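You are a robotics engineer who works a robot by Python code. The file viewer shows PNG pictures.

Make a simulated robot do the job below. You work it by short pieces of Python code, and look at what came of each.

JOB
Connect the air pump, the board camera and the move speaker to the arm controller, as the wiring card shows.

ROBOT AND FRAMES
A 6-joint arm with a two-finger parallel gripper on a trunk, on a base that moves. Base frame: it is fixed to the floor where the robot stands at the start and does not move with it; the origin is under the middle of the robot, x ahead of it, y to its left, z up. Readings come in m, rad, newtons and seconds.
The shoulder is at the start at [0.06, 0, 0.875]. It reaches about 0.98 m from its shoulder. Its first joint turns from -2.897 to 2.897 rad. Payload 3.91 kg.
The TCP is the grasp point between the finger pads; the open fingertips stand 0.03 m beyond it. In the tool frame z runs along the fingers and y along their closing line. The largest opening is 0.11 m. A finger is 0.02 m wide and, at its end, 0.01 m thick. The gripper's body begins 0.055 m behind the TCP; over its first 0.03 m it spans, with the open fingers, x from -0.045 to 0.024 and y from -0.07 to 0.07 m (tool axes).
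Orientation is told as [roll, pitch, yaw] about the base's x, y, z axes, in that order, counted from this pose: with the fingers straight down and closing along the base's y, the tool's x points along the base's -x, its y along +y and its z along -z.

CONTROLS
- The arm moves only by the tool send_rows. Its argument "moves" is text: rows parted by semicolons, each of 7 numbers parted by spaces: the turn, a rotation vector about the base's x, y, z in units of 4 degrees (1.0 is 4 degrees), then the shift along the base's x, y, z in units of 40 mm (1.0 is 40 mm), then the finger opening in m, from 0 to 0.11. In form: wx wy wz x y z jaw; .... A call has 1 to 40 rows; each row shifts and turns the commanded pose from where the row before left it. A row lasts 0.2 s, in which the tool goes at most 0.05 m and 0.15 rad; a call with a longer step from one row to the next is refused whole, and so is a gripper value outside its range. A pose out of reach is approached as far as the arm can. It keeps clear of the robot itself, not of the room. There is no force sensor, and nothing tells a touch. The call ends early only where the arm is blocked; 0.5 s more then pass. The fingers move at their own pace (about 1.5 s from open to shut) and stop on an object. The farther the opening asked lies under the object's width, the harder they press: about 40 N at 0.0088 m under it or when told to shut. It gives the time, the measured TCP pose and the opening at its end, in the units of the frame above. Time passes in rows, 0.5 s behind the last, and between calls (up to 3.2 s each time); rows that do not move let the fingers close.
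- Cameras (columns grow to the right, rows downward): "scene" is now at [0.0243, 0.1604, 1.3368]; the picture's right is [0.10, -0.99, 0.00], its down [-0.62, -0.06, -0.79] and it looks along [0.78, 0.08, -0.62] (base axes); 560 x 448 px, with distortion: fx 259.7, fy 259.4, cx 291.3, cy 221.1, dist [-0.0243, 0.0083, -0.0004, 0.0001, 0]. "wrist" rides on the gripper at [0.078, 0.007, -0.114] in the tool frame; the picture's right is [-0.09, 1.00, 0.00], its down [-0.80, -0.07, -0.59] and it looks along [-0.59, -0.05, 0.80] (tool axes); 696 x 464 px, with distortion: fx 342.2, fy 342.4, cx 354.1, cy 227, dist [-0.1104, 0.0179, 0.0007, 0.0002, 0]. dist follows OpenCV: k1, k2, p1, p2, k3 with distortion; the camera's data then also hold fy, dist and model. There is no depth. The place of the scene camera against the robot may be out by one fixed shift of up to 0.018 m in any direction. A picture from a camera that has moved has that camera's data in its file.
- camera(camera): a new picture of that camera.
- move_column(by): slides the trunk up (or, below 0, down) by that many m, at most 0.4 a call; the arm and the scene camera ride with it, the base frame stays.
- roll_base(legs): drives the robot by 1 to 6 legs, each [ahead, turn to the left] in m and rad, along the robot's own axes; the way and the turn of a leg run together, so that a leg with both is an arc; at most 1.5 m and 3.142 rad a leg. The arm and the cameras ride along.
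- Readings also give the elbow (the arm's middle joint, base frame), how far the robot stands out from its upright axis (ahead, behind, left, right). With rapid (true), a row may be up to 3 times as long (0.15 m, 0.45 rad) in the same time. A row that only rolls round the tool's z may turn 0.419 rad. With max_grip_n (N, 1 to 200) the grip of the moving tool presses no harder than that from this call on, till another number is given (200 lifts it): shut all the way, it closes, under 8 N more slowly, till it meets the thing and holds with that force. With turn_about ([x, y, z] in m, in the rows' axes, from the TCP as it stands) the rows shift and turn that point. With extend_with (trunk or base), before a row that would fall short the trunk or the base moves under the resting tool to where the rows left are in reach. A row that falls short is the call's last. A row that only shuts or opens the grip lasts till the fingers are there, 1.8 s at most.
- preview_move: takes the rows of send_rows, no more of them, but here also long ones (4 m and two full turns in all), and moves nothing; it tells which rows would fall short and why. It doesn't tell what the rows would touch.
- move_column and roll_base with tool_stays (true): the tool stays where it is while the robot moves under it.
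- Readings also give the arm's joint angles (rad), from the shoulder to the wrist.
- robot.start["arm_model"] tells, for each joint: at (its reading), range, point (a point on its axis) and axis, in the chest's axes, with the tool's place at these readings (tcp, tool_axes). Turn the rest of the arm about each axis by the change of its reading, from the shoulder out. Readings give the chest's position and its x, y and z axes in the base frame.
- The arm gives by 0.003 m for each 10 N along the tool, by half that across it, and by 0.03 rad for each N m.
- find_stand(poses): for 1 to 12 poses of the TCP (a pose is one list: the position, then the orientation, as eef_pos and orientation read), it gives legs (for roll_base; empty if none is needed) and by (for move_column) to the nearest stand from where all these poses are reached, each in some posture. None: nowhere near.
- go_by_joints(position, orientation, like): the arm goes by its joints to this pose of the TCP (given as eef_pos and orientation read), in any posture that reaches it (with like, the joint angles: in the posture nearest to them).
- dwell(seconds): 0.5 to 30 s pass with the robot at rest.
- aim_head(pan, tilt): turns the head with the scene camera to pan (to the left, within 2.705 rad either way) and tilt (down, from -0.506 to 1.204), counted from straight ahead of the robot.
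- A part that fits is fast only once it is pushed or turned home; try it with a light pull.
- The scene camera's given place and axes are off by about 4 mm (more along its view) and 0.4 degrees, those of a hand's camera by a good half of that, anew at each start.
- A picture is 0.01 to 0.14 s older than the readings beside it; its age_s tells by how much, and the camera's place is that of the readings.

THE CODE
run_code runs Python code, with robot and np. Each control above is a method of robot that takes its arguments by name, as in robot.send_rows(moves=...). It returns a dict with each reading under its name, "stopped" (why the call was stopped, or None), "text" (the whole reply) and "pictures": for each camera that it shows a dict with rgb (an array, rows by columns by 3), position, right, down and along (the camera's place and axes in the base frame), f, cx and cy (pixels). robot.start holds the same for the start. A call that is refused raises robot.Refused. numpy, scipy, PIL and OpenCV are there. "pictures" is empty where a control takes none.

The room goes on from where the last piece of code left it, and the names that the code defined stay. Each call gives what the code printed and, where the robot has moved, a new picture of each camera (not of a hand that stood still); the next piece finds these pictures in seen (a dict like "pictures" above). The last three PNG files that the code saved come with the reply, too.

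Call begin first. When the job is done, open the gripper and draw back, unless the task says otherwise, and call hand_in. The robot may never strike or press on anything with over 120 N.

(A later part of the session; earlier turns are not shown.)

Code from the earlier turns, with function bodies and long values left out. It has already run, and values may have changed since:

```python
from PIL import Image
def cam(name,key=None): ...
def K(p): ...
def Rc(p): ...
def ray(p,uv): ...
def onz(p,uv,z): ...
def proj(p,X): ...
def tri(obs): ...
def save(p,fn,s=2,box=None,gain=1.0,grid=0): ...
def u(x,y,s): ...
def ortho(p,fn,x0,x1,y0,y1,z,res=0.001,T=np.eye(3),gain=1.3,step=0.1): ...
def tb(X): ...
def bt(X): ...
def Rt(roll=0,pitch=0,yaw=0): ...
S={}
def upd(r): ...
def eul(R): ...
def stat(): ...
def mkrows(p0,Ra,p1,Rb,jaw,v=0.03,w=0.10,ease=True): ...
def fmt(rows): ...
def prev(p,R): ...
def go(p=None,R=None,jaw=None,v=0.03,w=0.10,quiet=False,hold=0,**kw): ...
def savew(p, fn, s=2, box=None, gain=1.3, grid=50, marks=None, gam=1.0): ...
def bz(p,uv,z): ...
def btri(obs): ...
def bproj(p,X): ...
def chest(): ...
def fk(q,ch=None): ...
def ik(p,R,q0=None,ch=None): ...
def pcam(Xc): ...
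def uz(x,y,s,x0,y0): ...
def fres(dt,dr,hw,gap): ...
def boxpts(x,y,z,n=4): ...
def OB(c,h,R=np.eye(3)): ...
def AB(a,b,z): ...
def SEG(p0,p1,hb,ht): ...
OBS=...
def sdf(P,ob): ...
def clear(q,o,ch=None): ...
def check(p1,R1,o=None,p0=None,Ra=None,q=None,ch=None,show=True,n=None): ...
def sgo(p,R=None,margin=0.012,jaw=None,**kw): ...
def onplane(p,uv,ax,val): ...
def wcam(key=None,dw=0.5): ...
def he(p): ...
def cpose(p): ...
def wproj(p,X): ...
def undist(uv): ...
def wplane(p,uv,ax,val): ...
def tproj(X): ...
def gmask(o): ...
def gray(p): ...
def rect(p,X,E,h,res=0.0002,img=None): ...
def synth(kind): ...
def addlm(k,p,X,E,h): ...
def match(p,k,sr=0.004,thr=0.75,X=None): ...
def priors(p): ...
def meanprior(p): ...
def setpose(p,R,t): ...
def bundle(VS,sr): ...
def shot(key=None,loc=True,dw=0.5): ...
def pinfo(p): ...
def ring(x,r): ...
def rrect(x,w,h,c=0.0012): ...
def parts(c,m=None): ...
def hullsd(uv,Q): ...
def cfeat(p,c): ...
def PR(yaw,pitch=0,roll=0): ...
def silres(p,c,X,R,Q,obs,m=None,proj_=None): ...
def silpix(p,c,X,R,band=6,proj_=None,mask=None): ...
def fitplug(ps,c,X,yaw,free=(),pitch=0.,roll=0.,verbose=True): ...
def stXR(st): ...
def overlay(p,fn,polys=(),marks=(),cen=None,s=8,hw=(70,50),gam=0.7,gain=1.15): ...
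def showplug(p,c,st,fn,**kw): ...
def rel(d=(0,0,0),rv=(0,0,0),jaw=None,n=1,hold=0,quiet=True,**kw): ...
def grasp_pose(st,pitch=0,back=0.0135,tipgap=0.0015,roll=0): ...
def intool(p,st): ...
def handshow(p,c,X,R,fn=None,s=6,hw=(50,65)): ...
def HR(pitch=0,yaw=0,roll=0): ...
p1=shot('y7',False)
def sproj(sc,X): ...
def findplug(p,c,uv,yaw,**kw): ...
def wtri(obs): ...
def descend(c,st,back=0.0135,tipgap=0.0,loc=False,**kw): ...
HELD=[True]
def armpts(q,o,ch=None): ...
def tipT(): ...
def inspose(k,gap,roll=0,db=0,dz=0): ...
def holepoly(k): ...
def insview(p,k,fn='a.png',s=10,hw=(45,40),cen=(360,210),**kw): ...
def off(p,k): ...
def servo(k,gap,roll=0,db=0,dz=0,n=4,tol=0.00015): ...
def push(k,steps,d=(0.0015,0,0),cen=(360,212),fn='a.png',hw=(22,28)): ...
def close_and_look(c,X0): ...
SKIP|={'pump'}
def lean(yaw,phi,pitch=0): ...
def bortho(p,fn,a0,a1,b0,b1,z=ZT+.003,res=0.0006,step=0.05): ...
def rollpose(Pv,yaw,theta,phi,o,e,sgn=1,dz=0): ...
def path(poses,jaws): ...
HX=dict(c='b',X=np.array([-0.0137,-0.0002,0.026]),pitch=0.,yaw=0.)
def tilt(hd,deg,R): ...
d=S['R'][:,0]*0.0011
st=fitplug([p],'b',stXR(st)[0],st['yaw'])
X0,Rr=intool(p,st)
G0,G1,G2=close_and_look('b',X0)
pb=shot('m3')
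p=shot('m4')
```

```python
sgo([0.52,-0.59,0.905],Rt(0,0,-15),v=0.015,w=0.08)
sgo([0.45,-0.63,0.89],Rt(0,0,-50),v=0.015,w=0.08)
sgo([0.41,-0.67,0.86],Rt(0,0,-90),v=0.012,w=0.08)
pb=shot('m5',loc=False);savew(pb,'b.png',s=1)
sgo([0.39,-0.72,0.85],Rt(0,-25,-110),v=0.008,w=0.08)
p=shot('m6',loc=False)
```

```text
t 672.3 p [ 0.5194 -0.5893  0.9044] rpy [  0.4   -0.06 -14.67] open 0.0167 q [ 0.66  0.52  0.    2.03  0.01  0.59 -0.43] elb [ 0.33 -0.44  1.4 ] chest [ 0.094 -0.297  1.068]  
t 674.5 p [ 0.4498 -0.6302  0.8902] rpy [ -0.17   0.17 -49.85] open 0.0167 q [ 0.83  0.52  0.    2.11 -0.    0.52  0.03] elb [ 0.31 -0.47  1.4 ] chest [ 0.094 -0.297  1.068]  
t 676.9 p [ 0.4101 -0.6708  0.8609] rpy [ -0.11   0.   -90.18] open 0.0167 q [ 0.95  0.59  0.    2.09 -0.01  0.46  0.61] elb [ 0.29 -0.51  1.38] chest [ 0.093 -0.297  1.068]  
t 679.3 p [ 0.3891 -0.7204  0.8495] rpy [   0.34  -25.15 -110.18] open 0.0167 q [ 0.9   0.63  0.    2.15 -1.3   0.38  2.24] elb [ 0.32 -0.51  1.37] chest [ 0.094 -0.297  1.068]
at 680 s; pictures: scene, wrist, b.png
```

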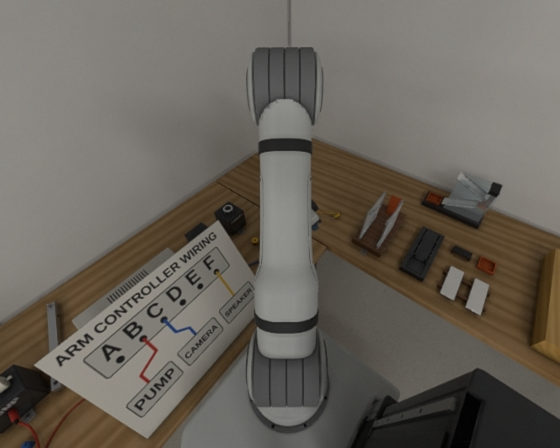

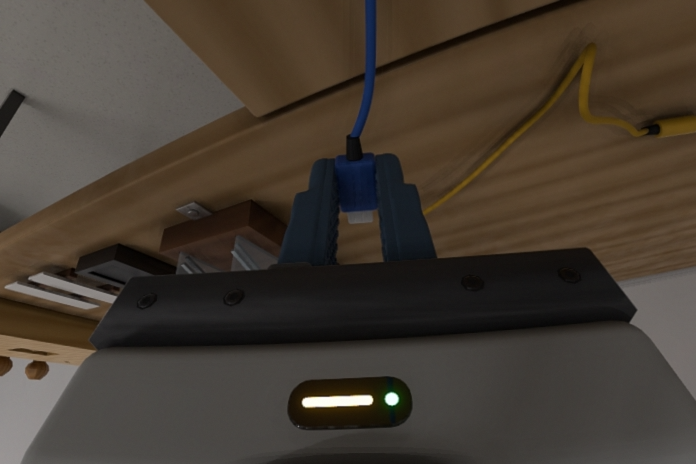

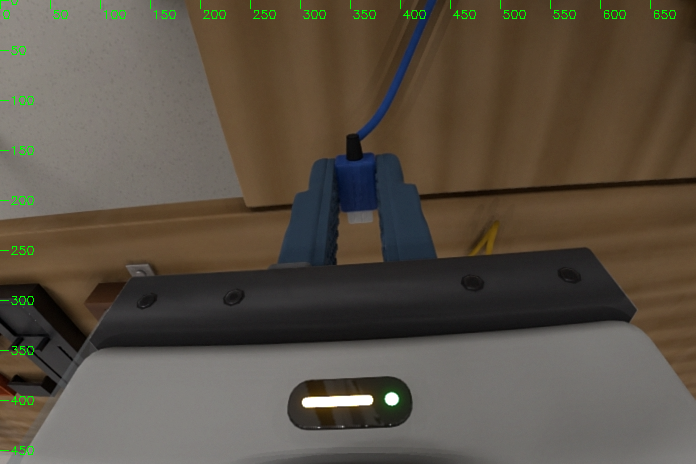

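```python
sgo([0.39,-0.72,0.845],Rt(0,0,-110),v=0.008,w=0.08)
sgo([0.385,-0.735,0.845],Rt(0,40,-110),v=0.008,w=0.08)
p=shot('m7',loc=False)
bortho(p,'a.png',0.3,0.7,-0.8,-0.15)
```

```text
t 681.8 p [ 0.3888 -0.7207  0.8443] rpy [  -0.23    0.06 -110.29] open 0.0167 q [1.05 0.67 0.   1.98 0.   0.49 0.86] elb [ 0.29 -0.54  1.36] chest [ 0.094 -0.297  1.068]  
t 684.2 p [ 0.385  -0.7337  0.8447] rpy [   0.23   40.22 -109.84] open 0.0167 q [1.24 0.93 0.   1.58 0.44 1.25 0.39] elb [ 0.26 -0.62  1.28] chest [ 0.094 -0.297  1.068]
at 685 s; pictures: scene, wrist, a.png
```

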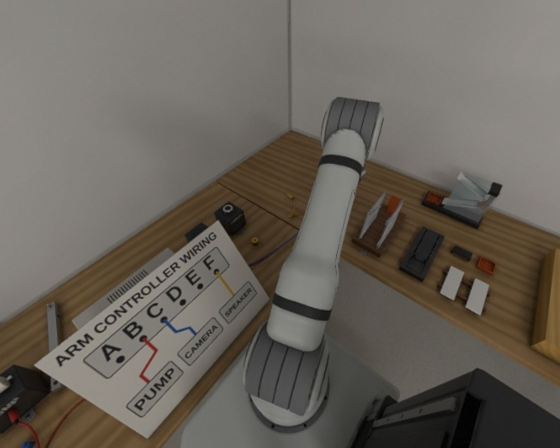

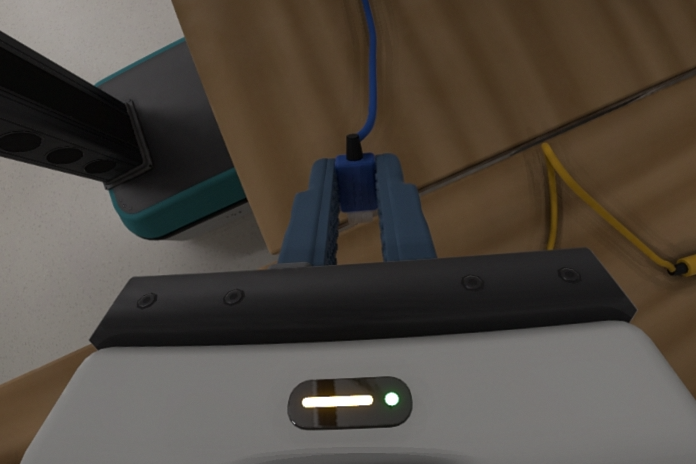

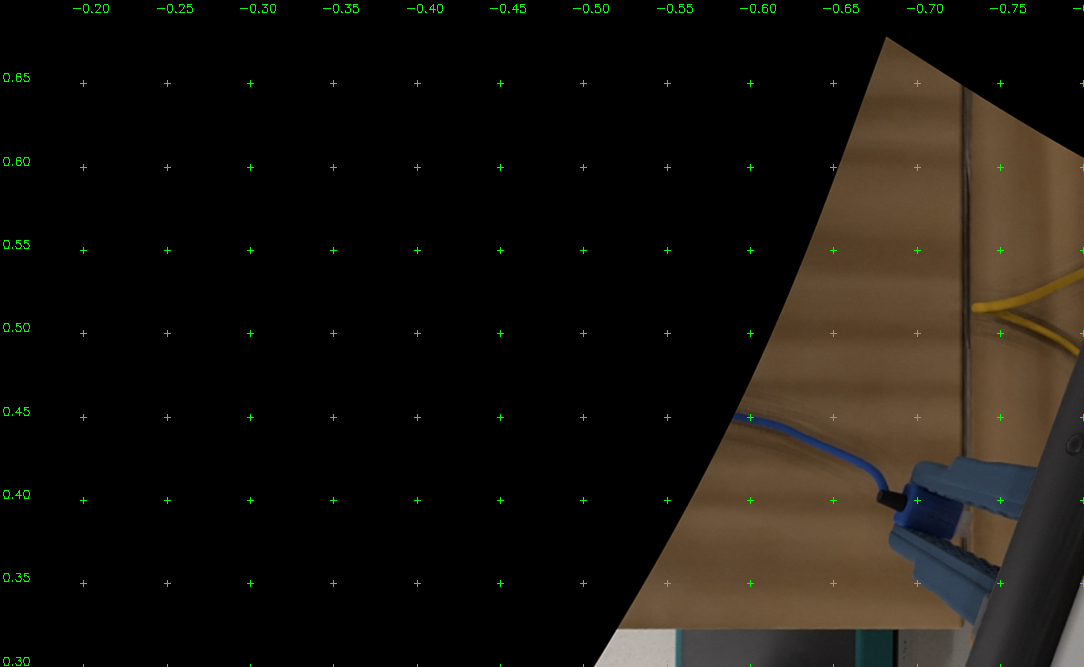

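```python
sgo([0.39,-0.755,0.835],Rt(0,0,-110),v=0.008,w=0.08)
sgo([0.46,-0.70,0.85],Rt(0,0,-60),v=0.012,w=0.08)
pb=shot('m8',loc=False);savew(pb,'b.png',s=1)
sgo([0.53,-0.675,0.85],Rt(0,0,-10),v=0.010,w=0.08)
p=shot('m9')
bortho(p,'a.png',0.35,0.7,-0.8,-0.35)
```

```text
t 687.0 p [ 0.3901 -0.7562  0.8364] rpy [   0.23   -0.23 -110.07] open 0.0167 q [ 1.08  0.73  0.    1.88 -0.    0.52  0.83] elb [ 0.29 -0.56  1.34] chest [ 0.094 -0.297  1.068]  
t 689.9 p [ 0.4605 -0.6995  0.8491] rpy [ -0.29   0.11 -59.93] open 0.0167 q [ 0.9   0.69  0.    1.92 -0.01  0.54  0.14] elb [ 0.32 -0.52  1.36] chest [ 0.094 -0.297  1.068]  
t 693.2 p [ 0.5302 -0.6739  0.8512] rpy [ -0.11  -0.23 -10.08] open 0.0166 q [ 0.77  0.73  0.    1.82  0.    0.59 -0.61] elb [ 0.36 -0.51  1.34] chest [ 0.094 -0.297  1.068]
at 694 s; pictures: scene, wrist, b.png, a.png
```

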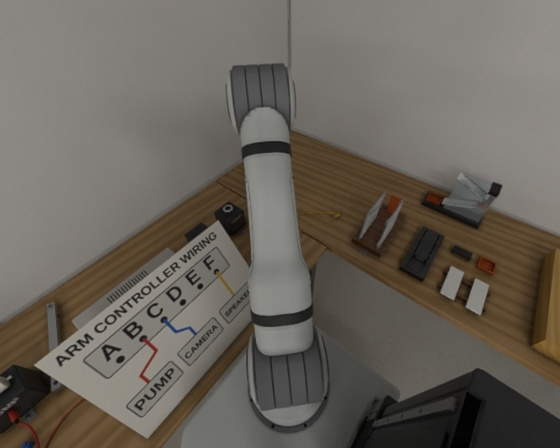

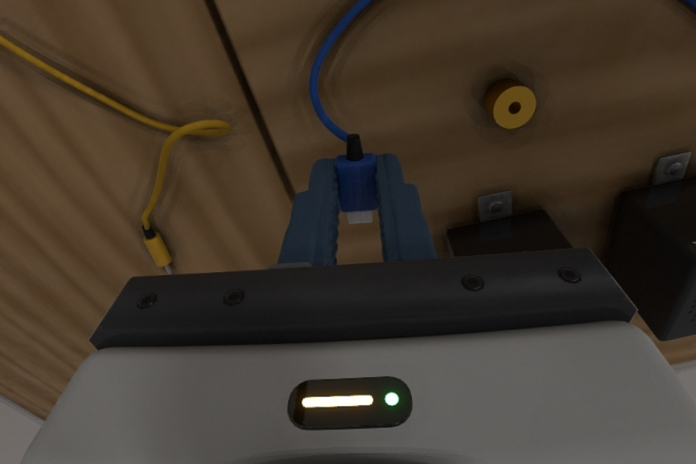

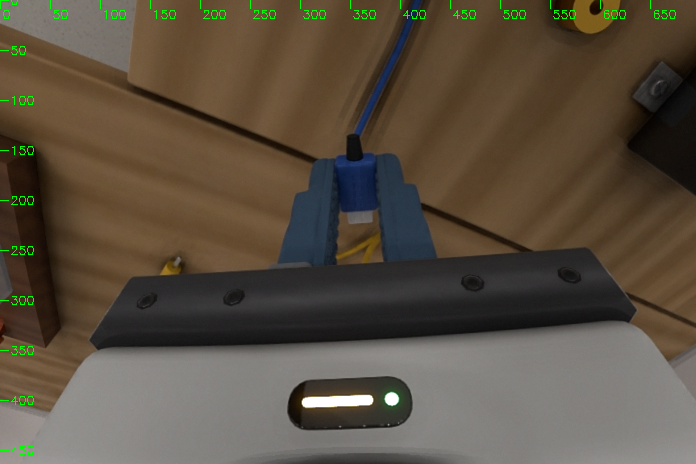

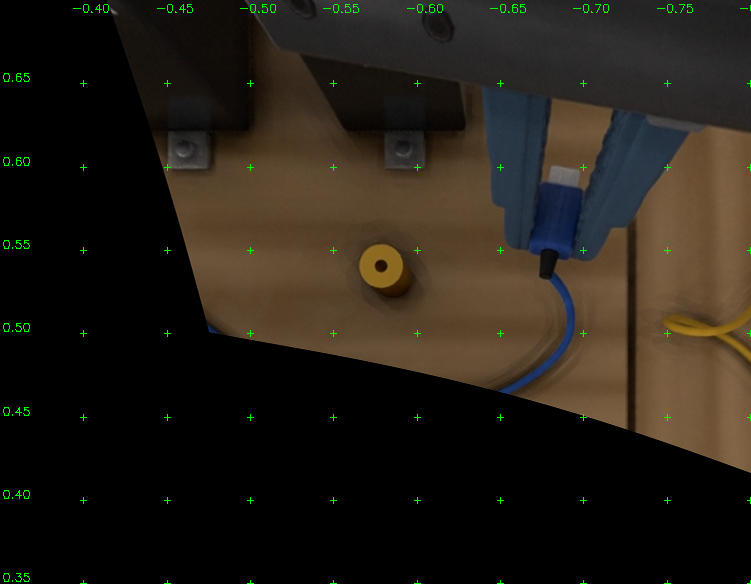

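```python
sgo([0.578,-0.665,0.84],Rt(0,0,10),v=0.008,w=0.06,margin=0.008)
pb=shot('m10');savew(pb,'b.png',s=1)
g,Rg=inspose('cam',0.008)
sgo(g,Rg,v=0.008,w=0.05,margin=0.005)
p=shot('m11');print(p.get('ob'))
insview(p,'cam',gain=1.8)
```

```text
t 695.5 p [ 0.5756 -0.6662  0.8389] rpy [ 0.06  0.11 10.2 ] open 0.0166 q [ 0.7   0.79  0.    1.72 -0.    0.63 -0.89] elb [ 0.39 -0.5   1.32] chest [ 0.094 -0.297  1.068]  
  chk ikerr 0.0000 minq5 0.54 q [ 0.58  0.76  0.    1.84  0.    0.54 -0.59] [('plug/camdev', 4), ('finger/camdev', 19), ('body/lens', 35), ('plug/table', 40)]
Traceback (most recent call last):
  File "code108", line 4, in <module>
    sgo(g,Rg,v=0.008,w=0.05,margin=0.005)
    ~~~^^^^^^^^^^^^^^^^^^^^^^^^^^^^^^^^^^
  File "code14", line 65, in sgo
    check(p,R); raise RuntimeError('unsafe')
                ^^^^^^^^^^^^^^^^^^^^^^^^^^^^
RuntimeError: unsafe
at 696 s; pictures: scene, wrist, b.png
```

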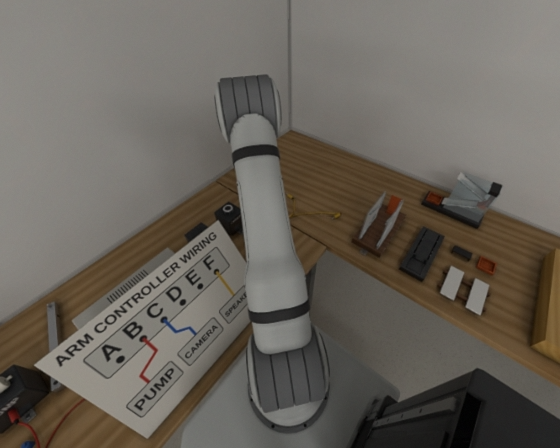

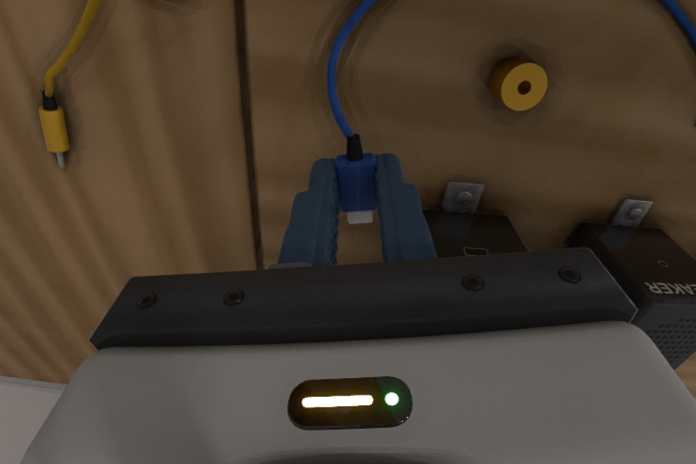

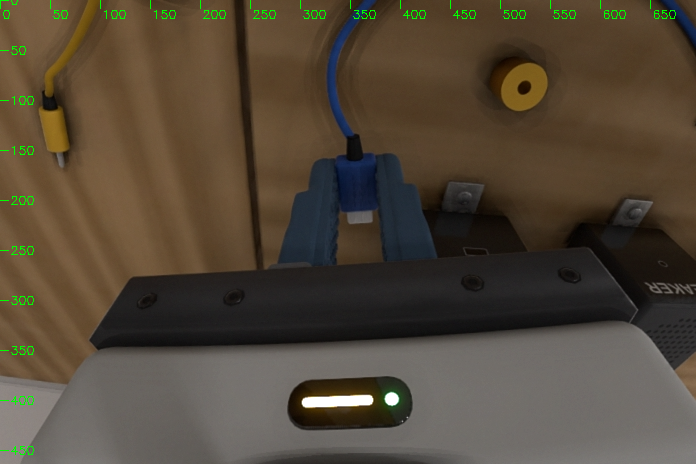

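```python
go(g,Rg,v=0.008,w=0.05)
p=shot('m11');print(p.get('ob'))
insview(p,'cam',gain=1.8)
```

```text
t 698.7 p [ 0.59   -0.5927  0.8296] rpy [-0.06 -0.   -0.29] open 0.0166 q [ 0.58  0.76  0.    1.84 -0.    0.54 -0.59] elb [ 0.4  -0.47  1.33] chest [ 0.094 -0.297  1.068]  
[('spk', [-0.1, 0.0]), ('wheel', [0.0, 0.0]), ('footR', [-0.0, -0.1]), ('tab1spk', [-0.2, -0.1]), ('tab2spk', [0.7, 0.4])]
tip-hole mm [-7.26 -0.15 -0.64] plug rpy [-0.12  0.01 -0.16] nl 5 open 0.0166
at 699 s; pictures: scene, wrist, a.png
```

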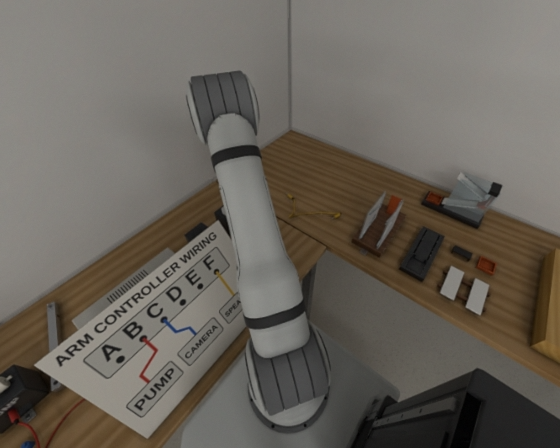

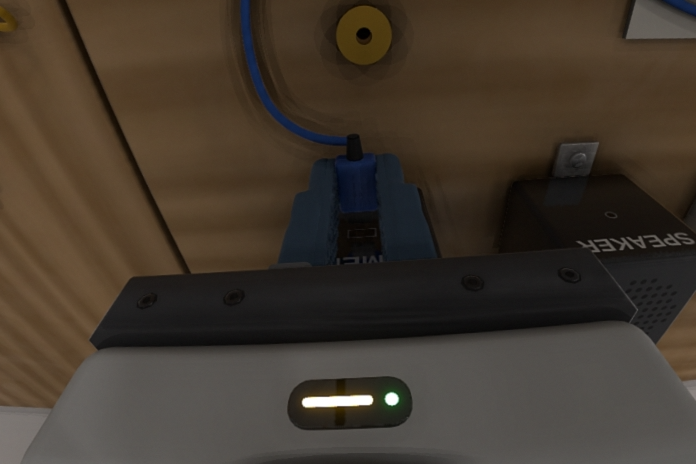

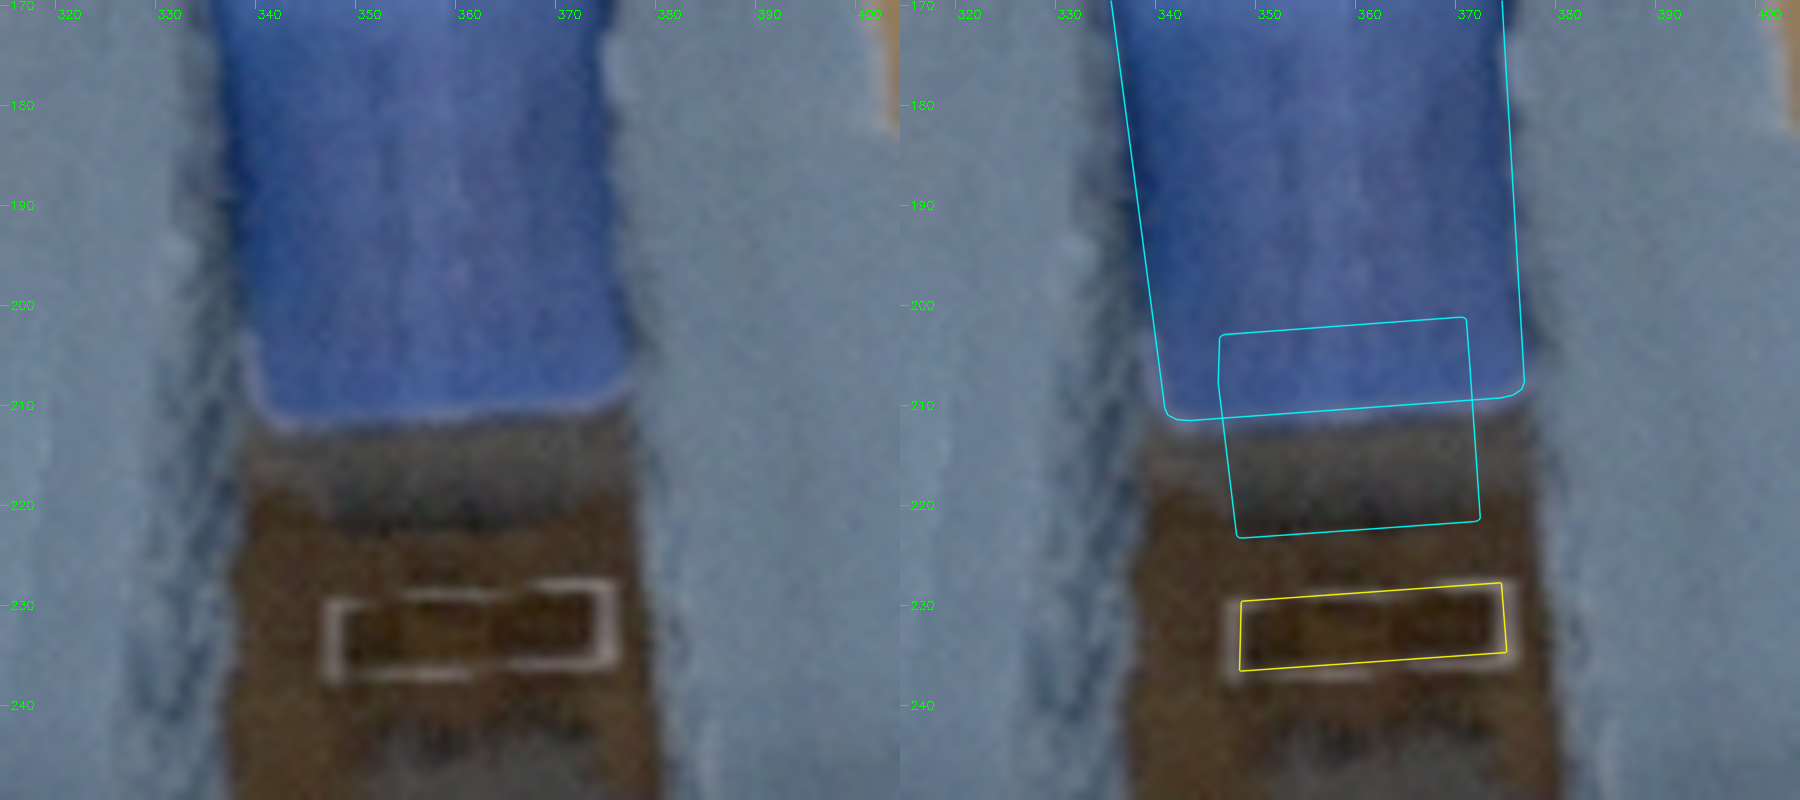

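```python
SKIP.add('cam')
p=servo('cam',0.002,dz=-0.0001,n=3,tol=0.0003)
insview(p,'cam',gain=1.8)
```

```text
servo [-2.33 -0.24  0.  ] 4
tip-hole mm [-2.33 -0.24  0.  ] plug rpy [-0.1  -0.02 -0.19] nl 4 open 0.0166
at 701 s; pictures: scene, wrist, a.png
```

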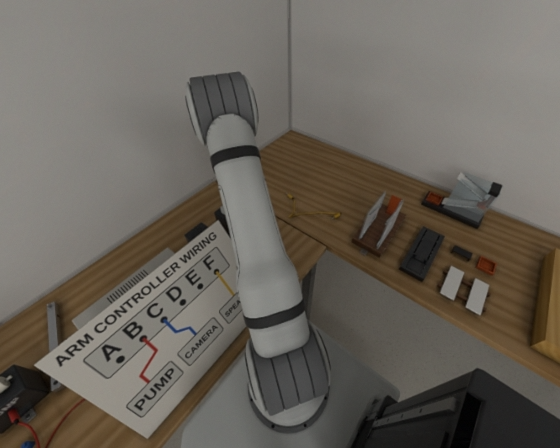

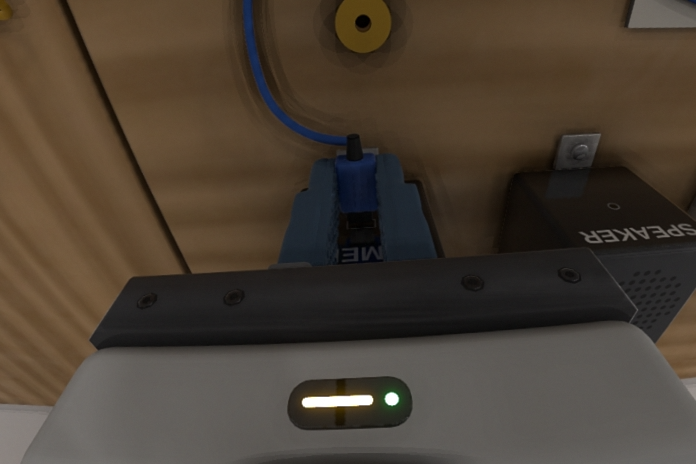

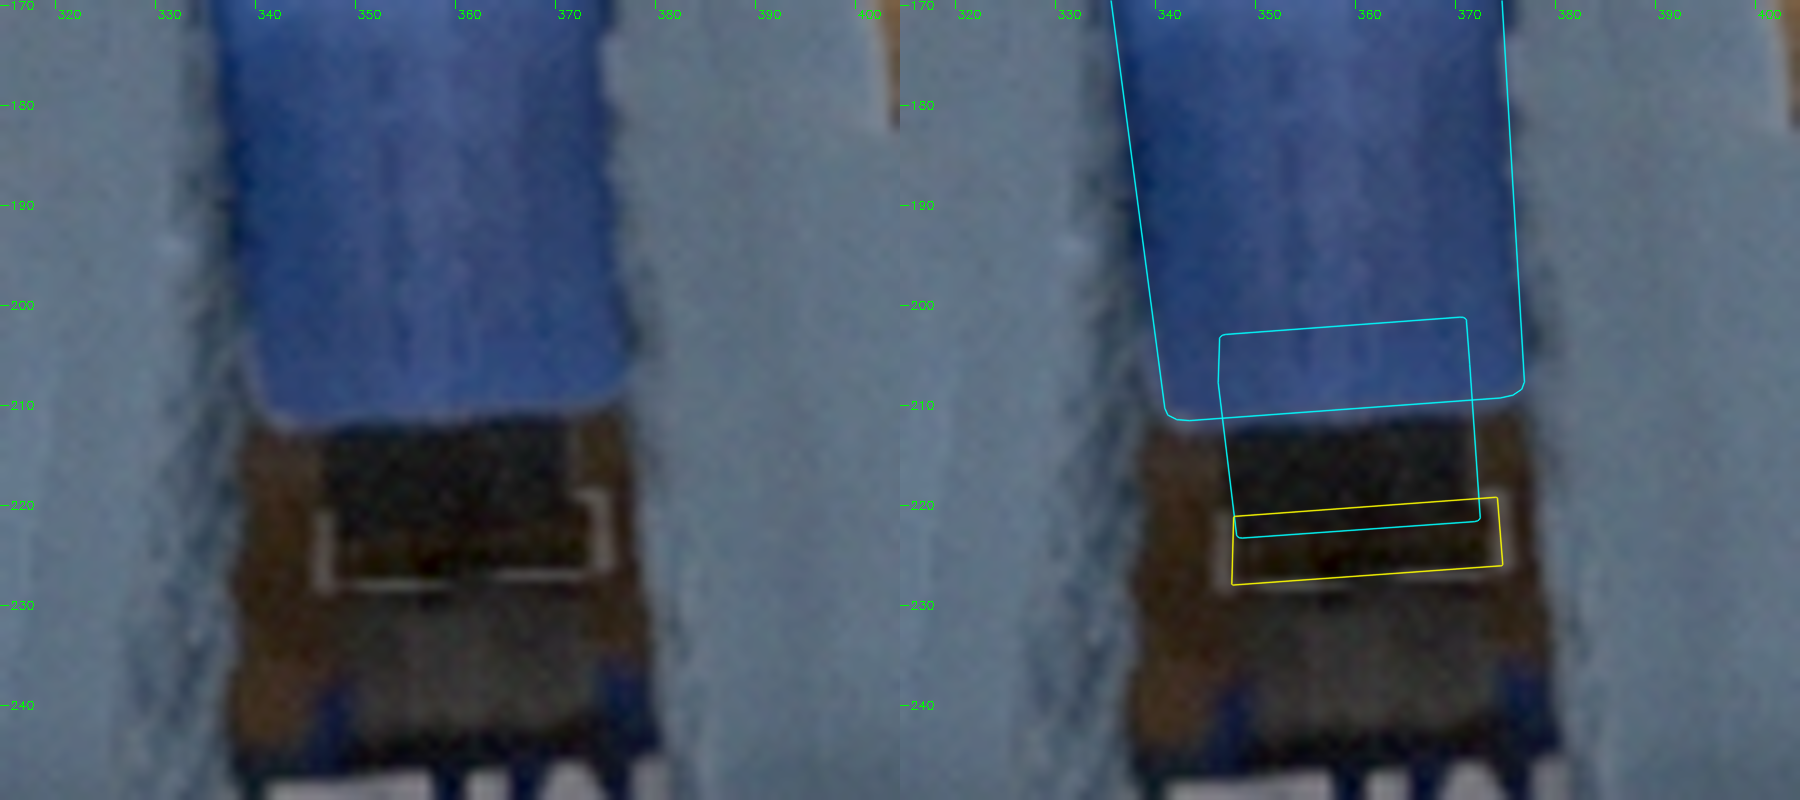

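```python
p=push('cam',4,d=(0.0015,0.0001,0.0))
```

```text
tip-hole mm [-0.8   0.71 -0.59] plug rpy [-0.08  0.03 -0.14] nl 4 open 0.0166
tip-hole mm [ 0.14  0.35 -0.42] plug rpy [-0.07  0.01 -0.16] nl 4 open 0.0166
tip-hole mm [ 1.67  0.67 -0.65] plug rpy [-0.1   0.09 -0.2 ] nl 5 open 0.0166
tip-hole mm [ 2.25  0.73 -0.4 ] plug rpy [-0.15  0.32 -0.21] nl 5 open 0.0166
at 705 s; pictures: scene, wrist, a.png
```

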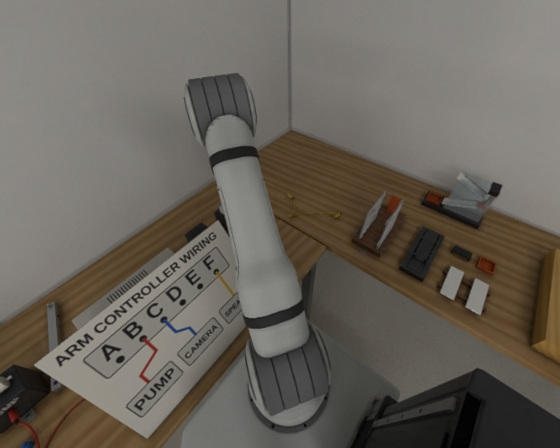

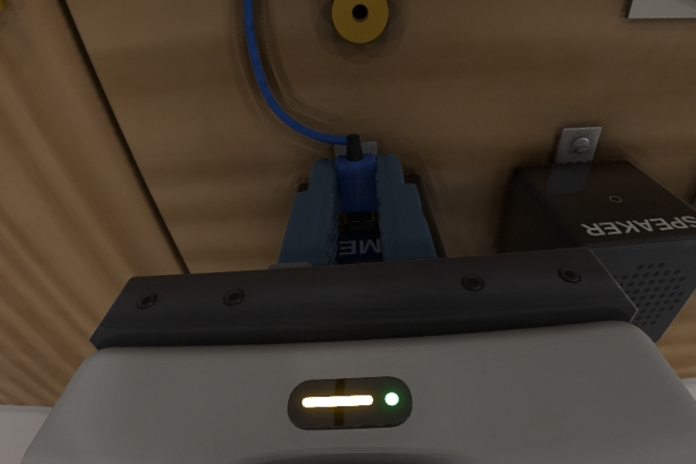

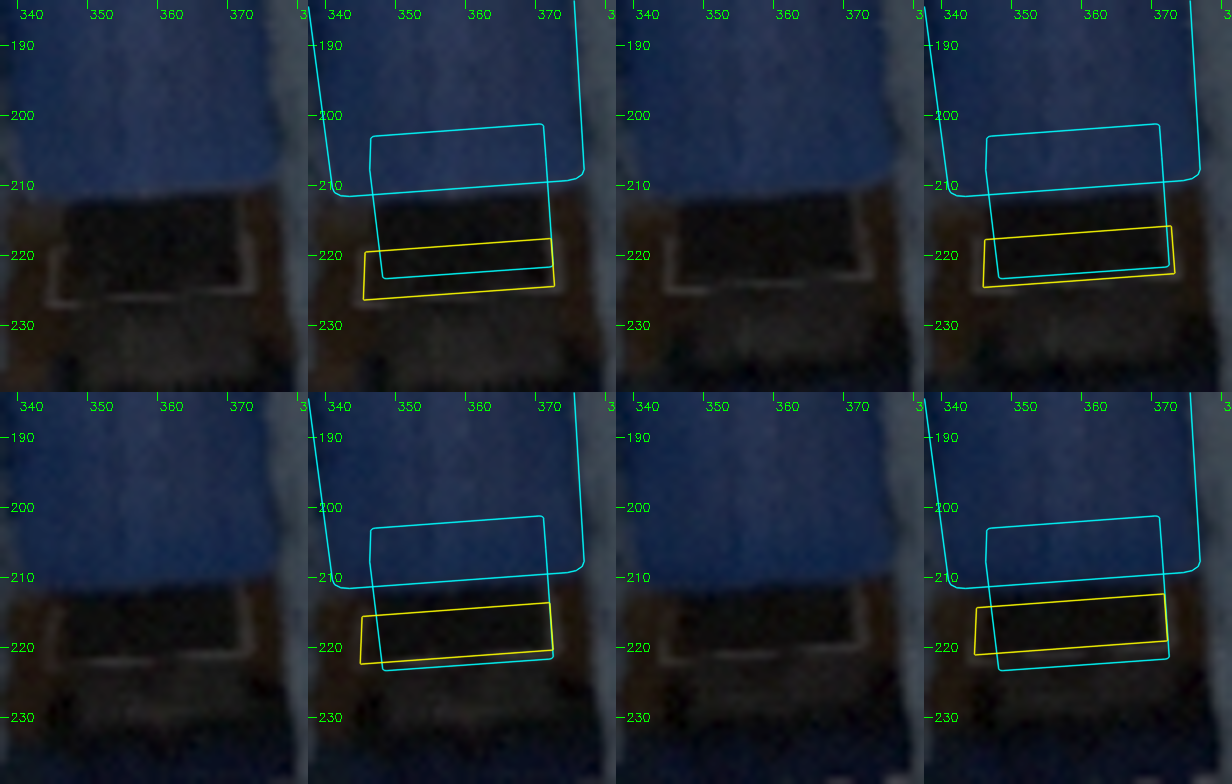

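```python
p=push('cam',4,d=(0.002,-0.0001,0.0001))
```

```text
tip-hole mm [ 3.17  0.37 -0.4 ] plug rpy [-0.14  0.43 -0.28] nl 5 open 0.0166
tip-hole mm [ 3.99  0.37 -0.48] plug rpy [-0.12  0.61 -0.41] nl 5 open 0.0166
tip-hole mm [ 6.51  0.3  -0.32] plug rpy [-0.15  0.59 -0.34] nl 5 open 0.0166
tip-hole mm [ 8.62  0.23 -0.51] plug rpy [ 0.03  0.59 -0.22] nl 5 open 0.0166
at 710 s; pictures: scene, wrist, a.png
```

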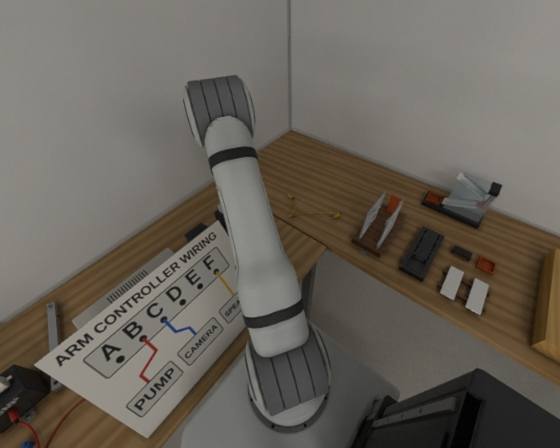

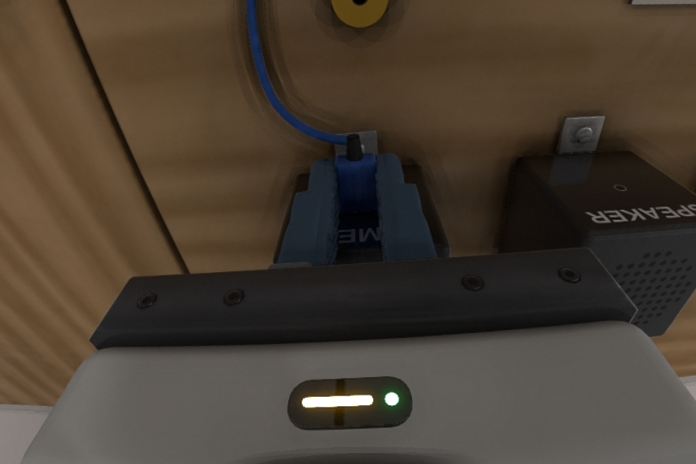

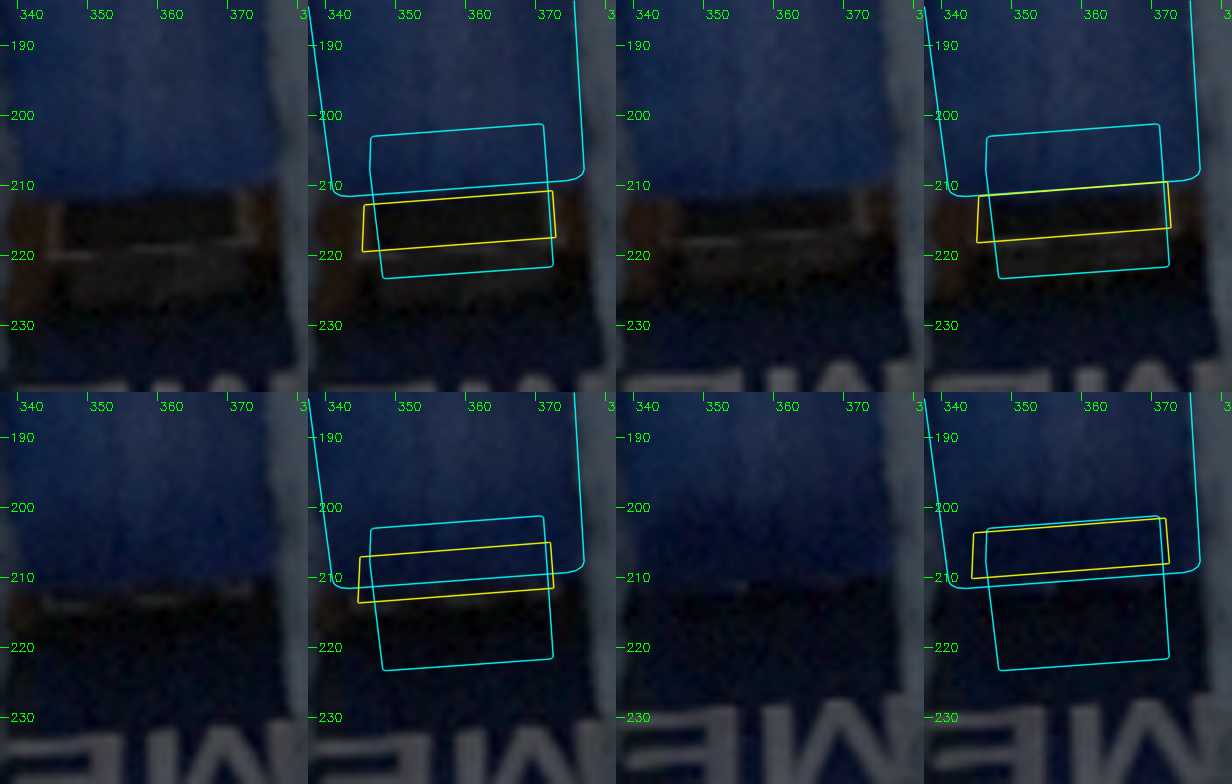

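```python
p=push('cam',2,d=(0.0013,0,0))
```

```text
tip-hole mm [ 8.54  0.13 -0.4 ] plug rpy [-0.02  0.67 -0.29] nl 5 open 0.0166
tip-hole mm [ 8.7   0.17 -0.38] plug rpy [-0.03  0.87 -0.15] nl 5 open 0.0166
at 712 s; pictures: scene, wrist, a.png
```

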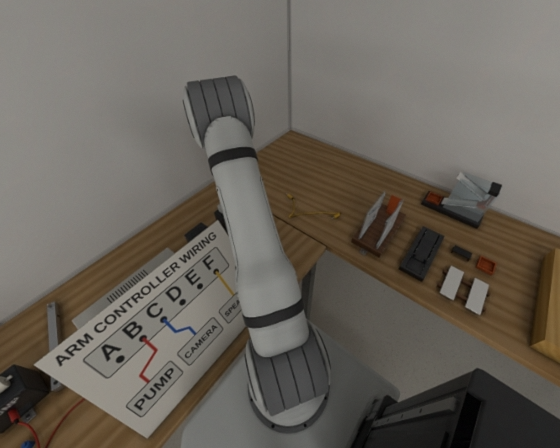

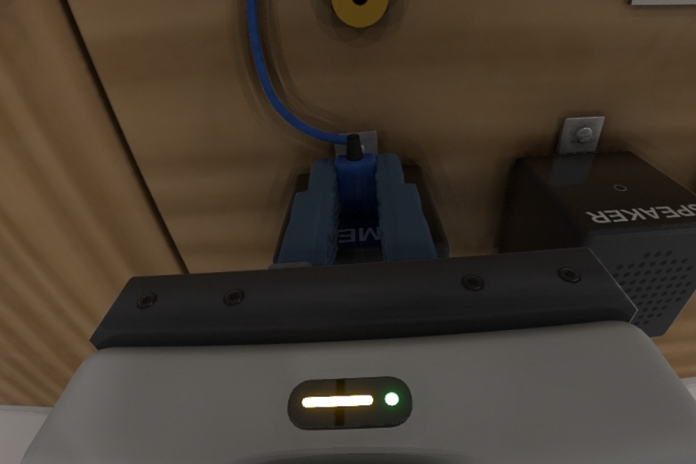

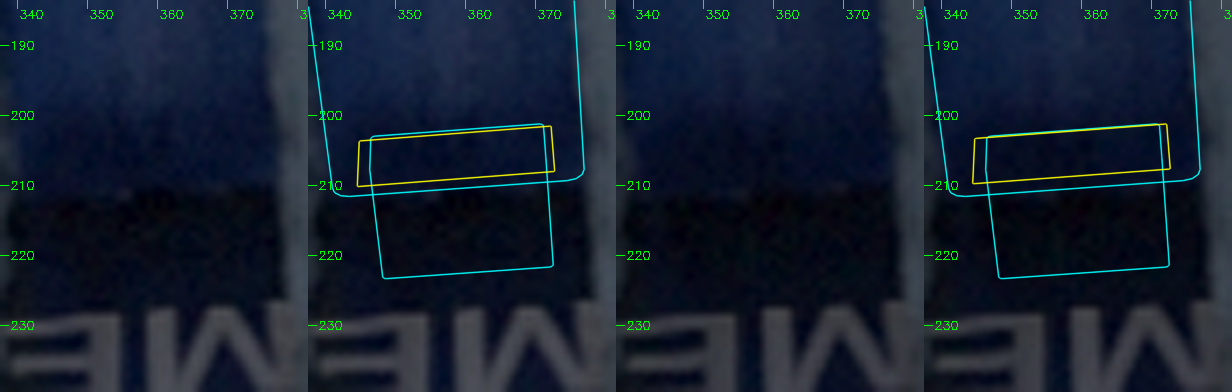

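```python
rel((-0.0055,0,0),n=3);p=shot(None);insview(p,'cam',None)
p=push('cam',2,d=(-0.0011,0,0))
```

```text
tip-hole mm [ 8.83  0.26 -0.47] plug rpy [-0.16  0.18 -0.18] nl 5 open 0.0166
tip-hole mm [ 8.7   0.22 -0.41] plug rpy [-0.09  0.18 -0.13] nl 5 open 0.0166
tip-hole mm [ 8.72  0.21 -0.31] plug rpy [-0.14 -0.02 -0.1 ] nl 5 open 0.0166
at 715 s; pictures: scene, wrist, a.png
```

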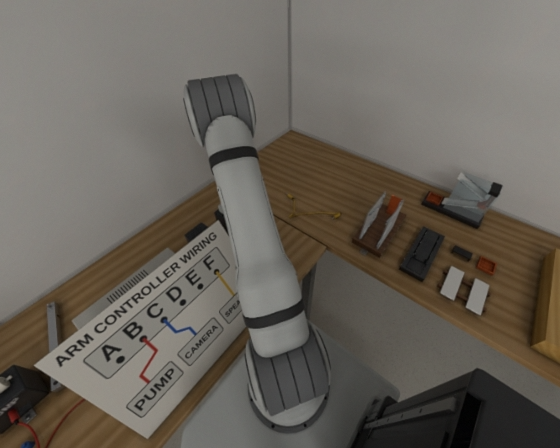

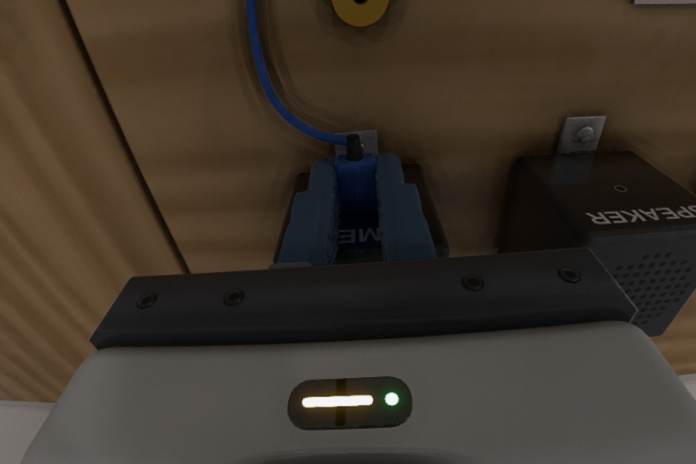

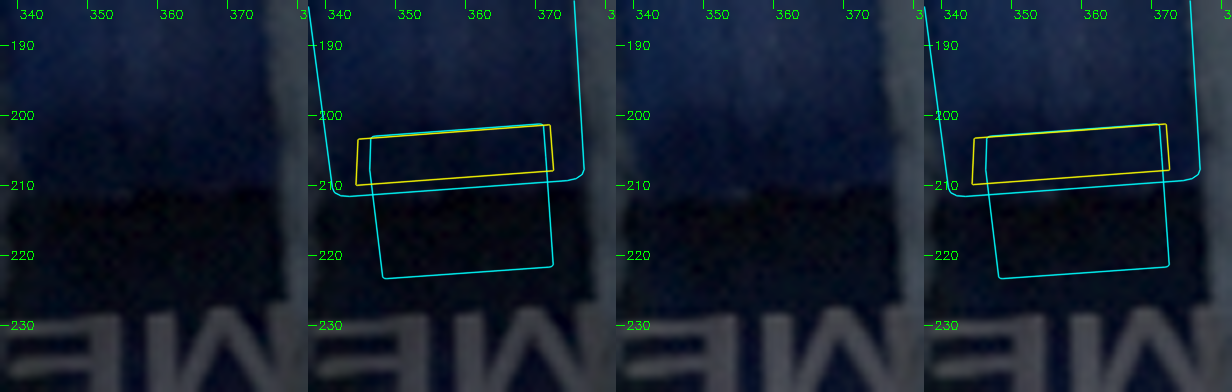

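```python
rel((0.002,0,0),n=2)
rel(jaw=0.034,n=1,hold=3)
HELD[0]=False
p=shot('cam2');savew(p,'b.png',s=4,box=(280,110,440,270),gain=1.6)
go([0.602,-0.592,0.87],Rt(0,8,0),v=0.012,w=0.06)
sgo([0.58,-0.56,0.98],Rt(0,18,0),margin=0.005)
p=shot('cam3')
bortho(p,'a.png',0.35,0.72,-0.9,-0.2)
```

```text
t 718.9 p [ 0.6013 -0.5922  0.8678] rpy [0.17 7.68 0.34] open 0.034 q [ 0.54  0.74  0.    1.72 -0.09  0.79 -0.49] elb [ 0.41 -0.46  1.34] chest [ 0.095 -0.296  1.069]  
t 720.4 p [ 0.5809 -0.5609  0.9817] rpy [ 0.06 17.99 -0.  ] open 0.034 q [ 0.48  0.57  0.    1.7  -0.16  1.16 -0.41] elb [ 0.37 -0.41  1.39] chest [ 0.094 -0.297  1.069]
at 721 s; pictures: scene, wrist, b.png, a.png
```

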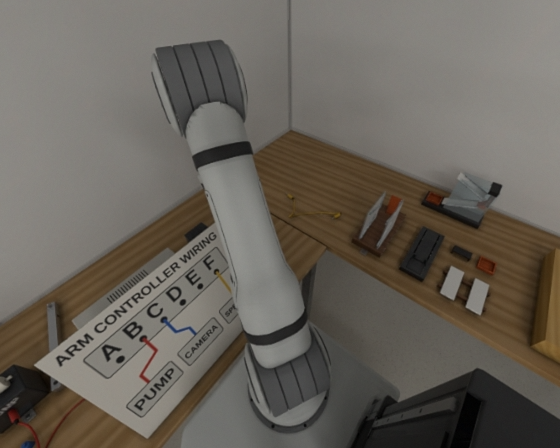

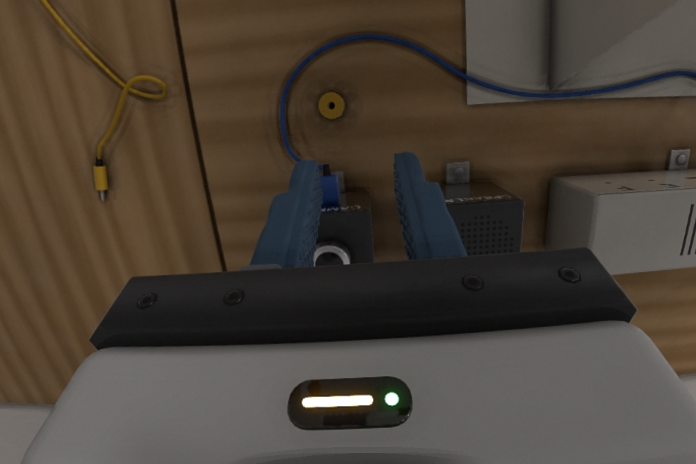

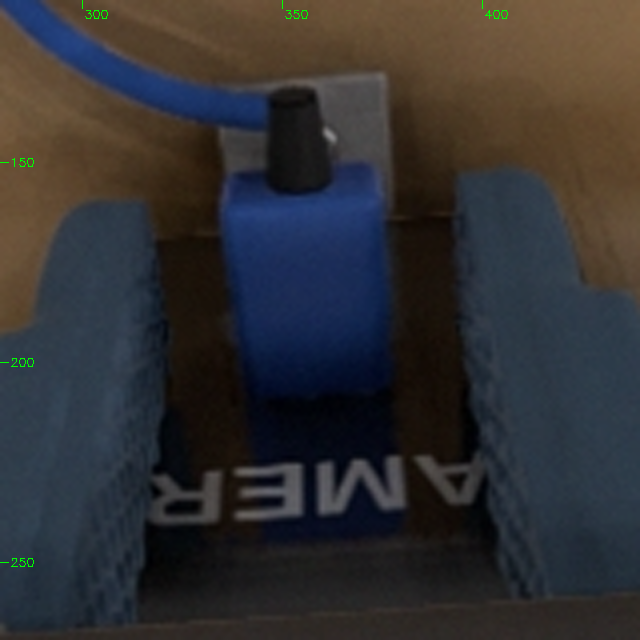

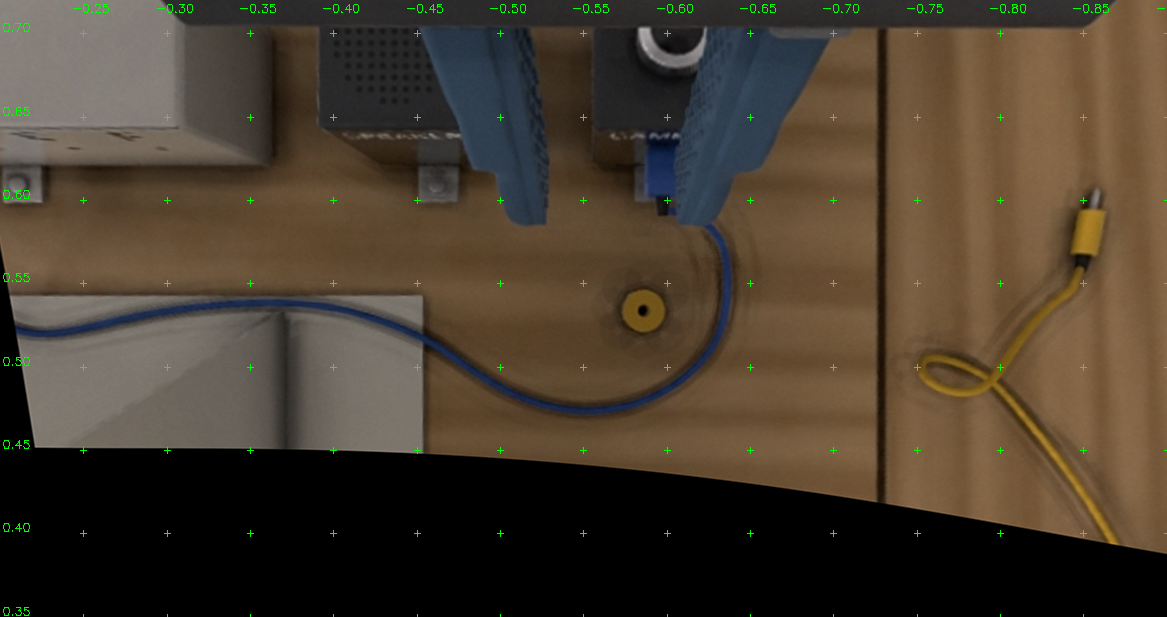

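```python
print([k for k in OBS])
sgo([0.55,-0.75,0.93],Rt(0,5,-5),jaw=0.030)
sgo([0.56,-0.845,0.86],Rt(0,0,-8))
p=shot('y0',loc=False);p0=p
savew(p,'a.png',s=4,box=(280,90,440,250))
```

```text
['table', 'wall', 'card', 'ctl', 'pump', 'spk', 'camdev', 'poster', 'jig', 'gusL', 'gusR', 'motor', 'lens', 'jigpost']
t 723.0 p [ 0.5499 -0.7482  0.9316] rpy [-0.    5.21 -5.04] open 0.0297 q [ 0.81  0.75  0.    1.49 -0.08  0.97 -0.7 ] elb [ 0.36 -0.52  1.33] chest [ 0.094 -0.297  1.069]  
t 724.5 p [ 0.5578 -0.8464  0.8579] rpy [-0.11 -0.11 -8.08] open 0.0297 q [ 0.92  1.01  0.    1.19  0.    0.94 -0.79] elb [ 0.37 -0.59  1.25] chest [ 0.094 -0.297  1.069]
at 725 s; pictures: scene, wrist, a.png
```

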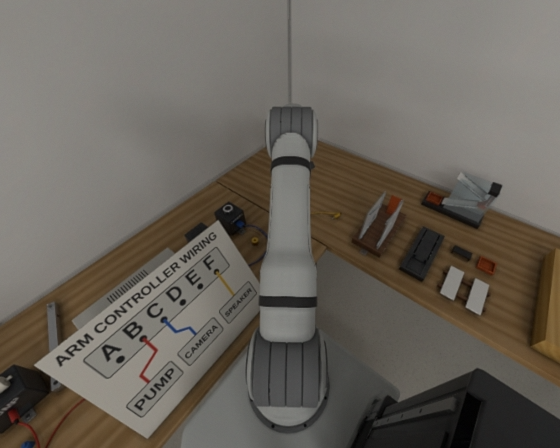

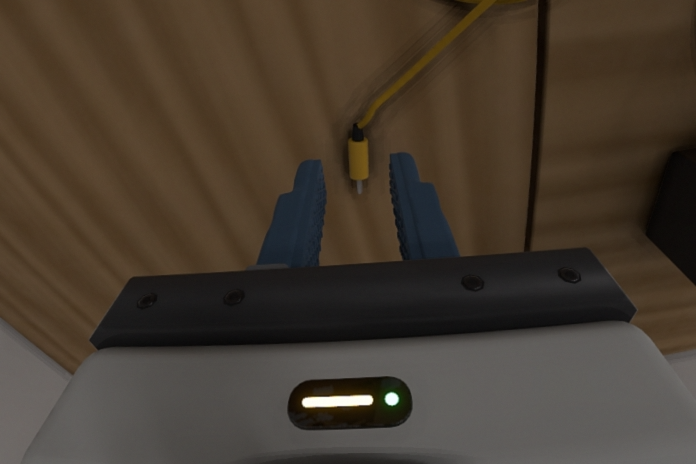

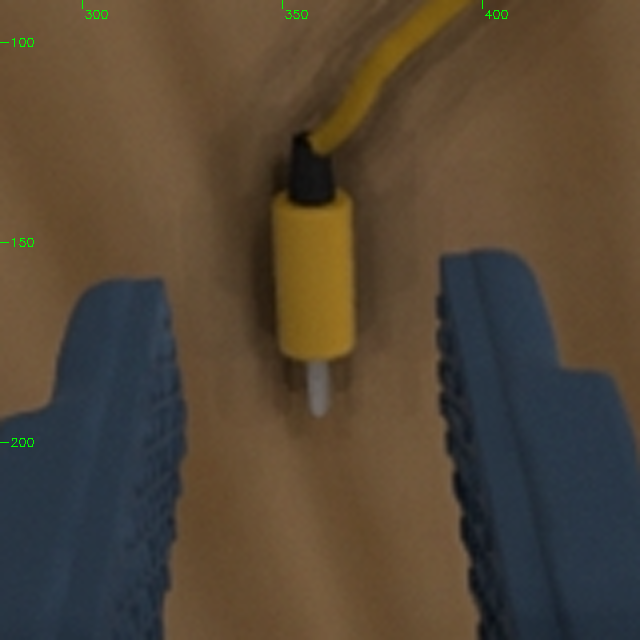

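```python
st=findplug(p,'y',(359,177),-10)
g,Rg=grasp_pose(st,tipgap=0)
sgo(g+[0.01,0,0.04],Rt(0,30,st['yaw']))
p1=shot('y1',loc=False)
sgo(g+[0,0,0.025],Rg)
p=shot('y2',loc=False)
st=fitplug([p0,p1,p],'y',stXR(st)[0],st['yaw'])
st2=fitplug([p0,p1,p],'y',stXR(st)[0],st['yaw'],free=('z','pitch'))
print(st['z'])
Image.fromarray(np.hstack([showplug(q,'y',st,None,s=7,hw=(30,55)) for q in(p0,p1,p)])).save('a.png')
```

```text
{'a': 0.5919, 'b': -0.85197, 'yaw': -10.53375} rms 0.218
  chk ikerr 0.0110 minq5 1.04 q [ 0.8   1.45  0.    0.42 -0.3   1.7  -0.61] [('finger/table', 39), ('upper/card', 86), ('fore2/card', 95), ('body/table', 100)]
Traceback (most recent call last):
  File "code117", line 3, in <module>
    sgo(g+[0.01,0,0.04],Rt(0,30,st['yaw']))
    ~~~^^^^^^^^^^^^^^^^^^^^^^^^^^^^^^^^^^^^
  File "code14", line 65, in sgo
    check(p,R); raise RuntimeError('unsafe')
                ^^^^^^^^^^^^^^^^^^^^^^^^^^^^
RuntimeError: unsafe
at 725 s; pictures: none, as the robot has not moved
```

```python
sgo([0.53,-0.80,0.84],Rt(0,0,-40))
p1=shot('y1',loc=False)
sgo(g+[0,0,0.025],Rg)
p=shot('y2',loc=False)
st=fitplug([p0,p1,p],'y',stXR(st)[0],st['yaw'])
st2=fitplug([p0,p1,p],'y',stXR(st)[0],st['yaw'],free=('z','pitch'))
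print(st['z'])
Image.fromarray(np.hstack([showplug(q,'y',st,None,s=7,hw=(35,55)) for q in(p0,p1,p)])).save('a.png')
```

```text
t 726.8 p [ 0.53   -0.7992  0.8384] rpy [ -0.11   0.29 -39.94] open 0.0297 q [ 0.91  0.92  0.    1.44 -0.    0.78 -0.22] elb [ 0.36 -0.57  1.28] chest [ 0.094 -0.297  1.069]  
t 729.2 p [ 0.579  -0.8488  0.8129] rpy [  0.11   0.   -10.77] open 0.0297 q [ 0.9   1.12  0.    1.08  0.    0.94 -0.73] elb [ 0.39 -0.6   1.21] chest [ 0.094 -0.297  1.069]  
{'a': 0.59212, 'b': -0.85152, 'yaw': -10.61793} rms 0.25
{'a': 0.59255, 'b': -0.85173, 'yaw': -10.7513, 'z': 0.76474, 'pitch': -0.13876} rms 0.248
0.7655
at 730 s; pictures: scene, wrist, a.png
```

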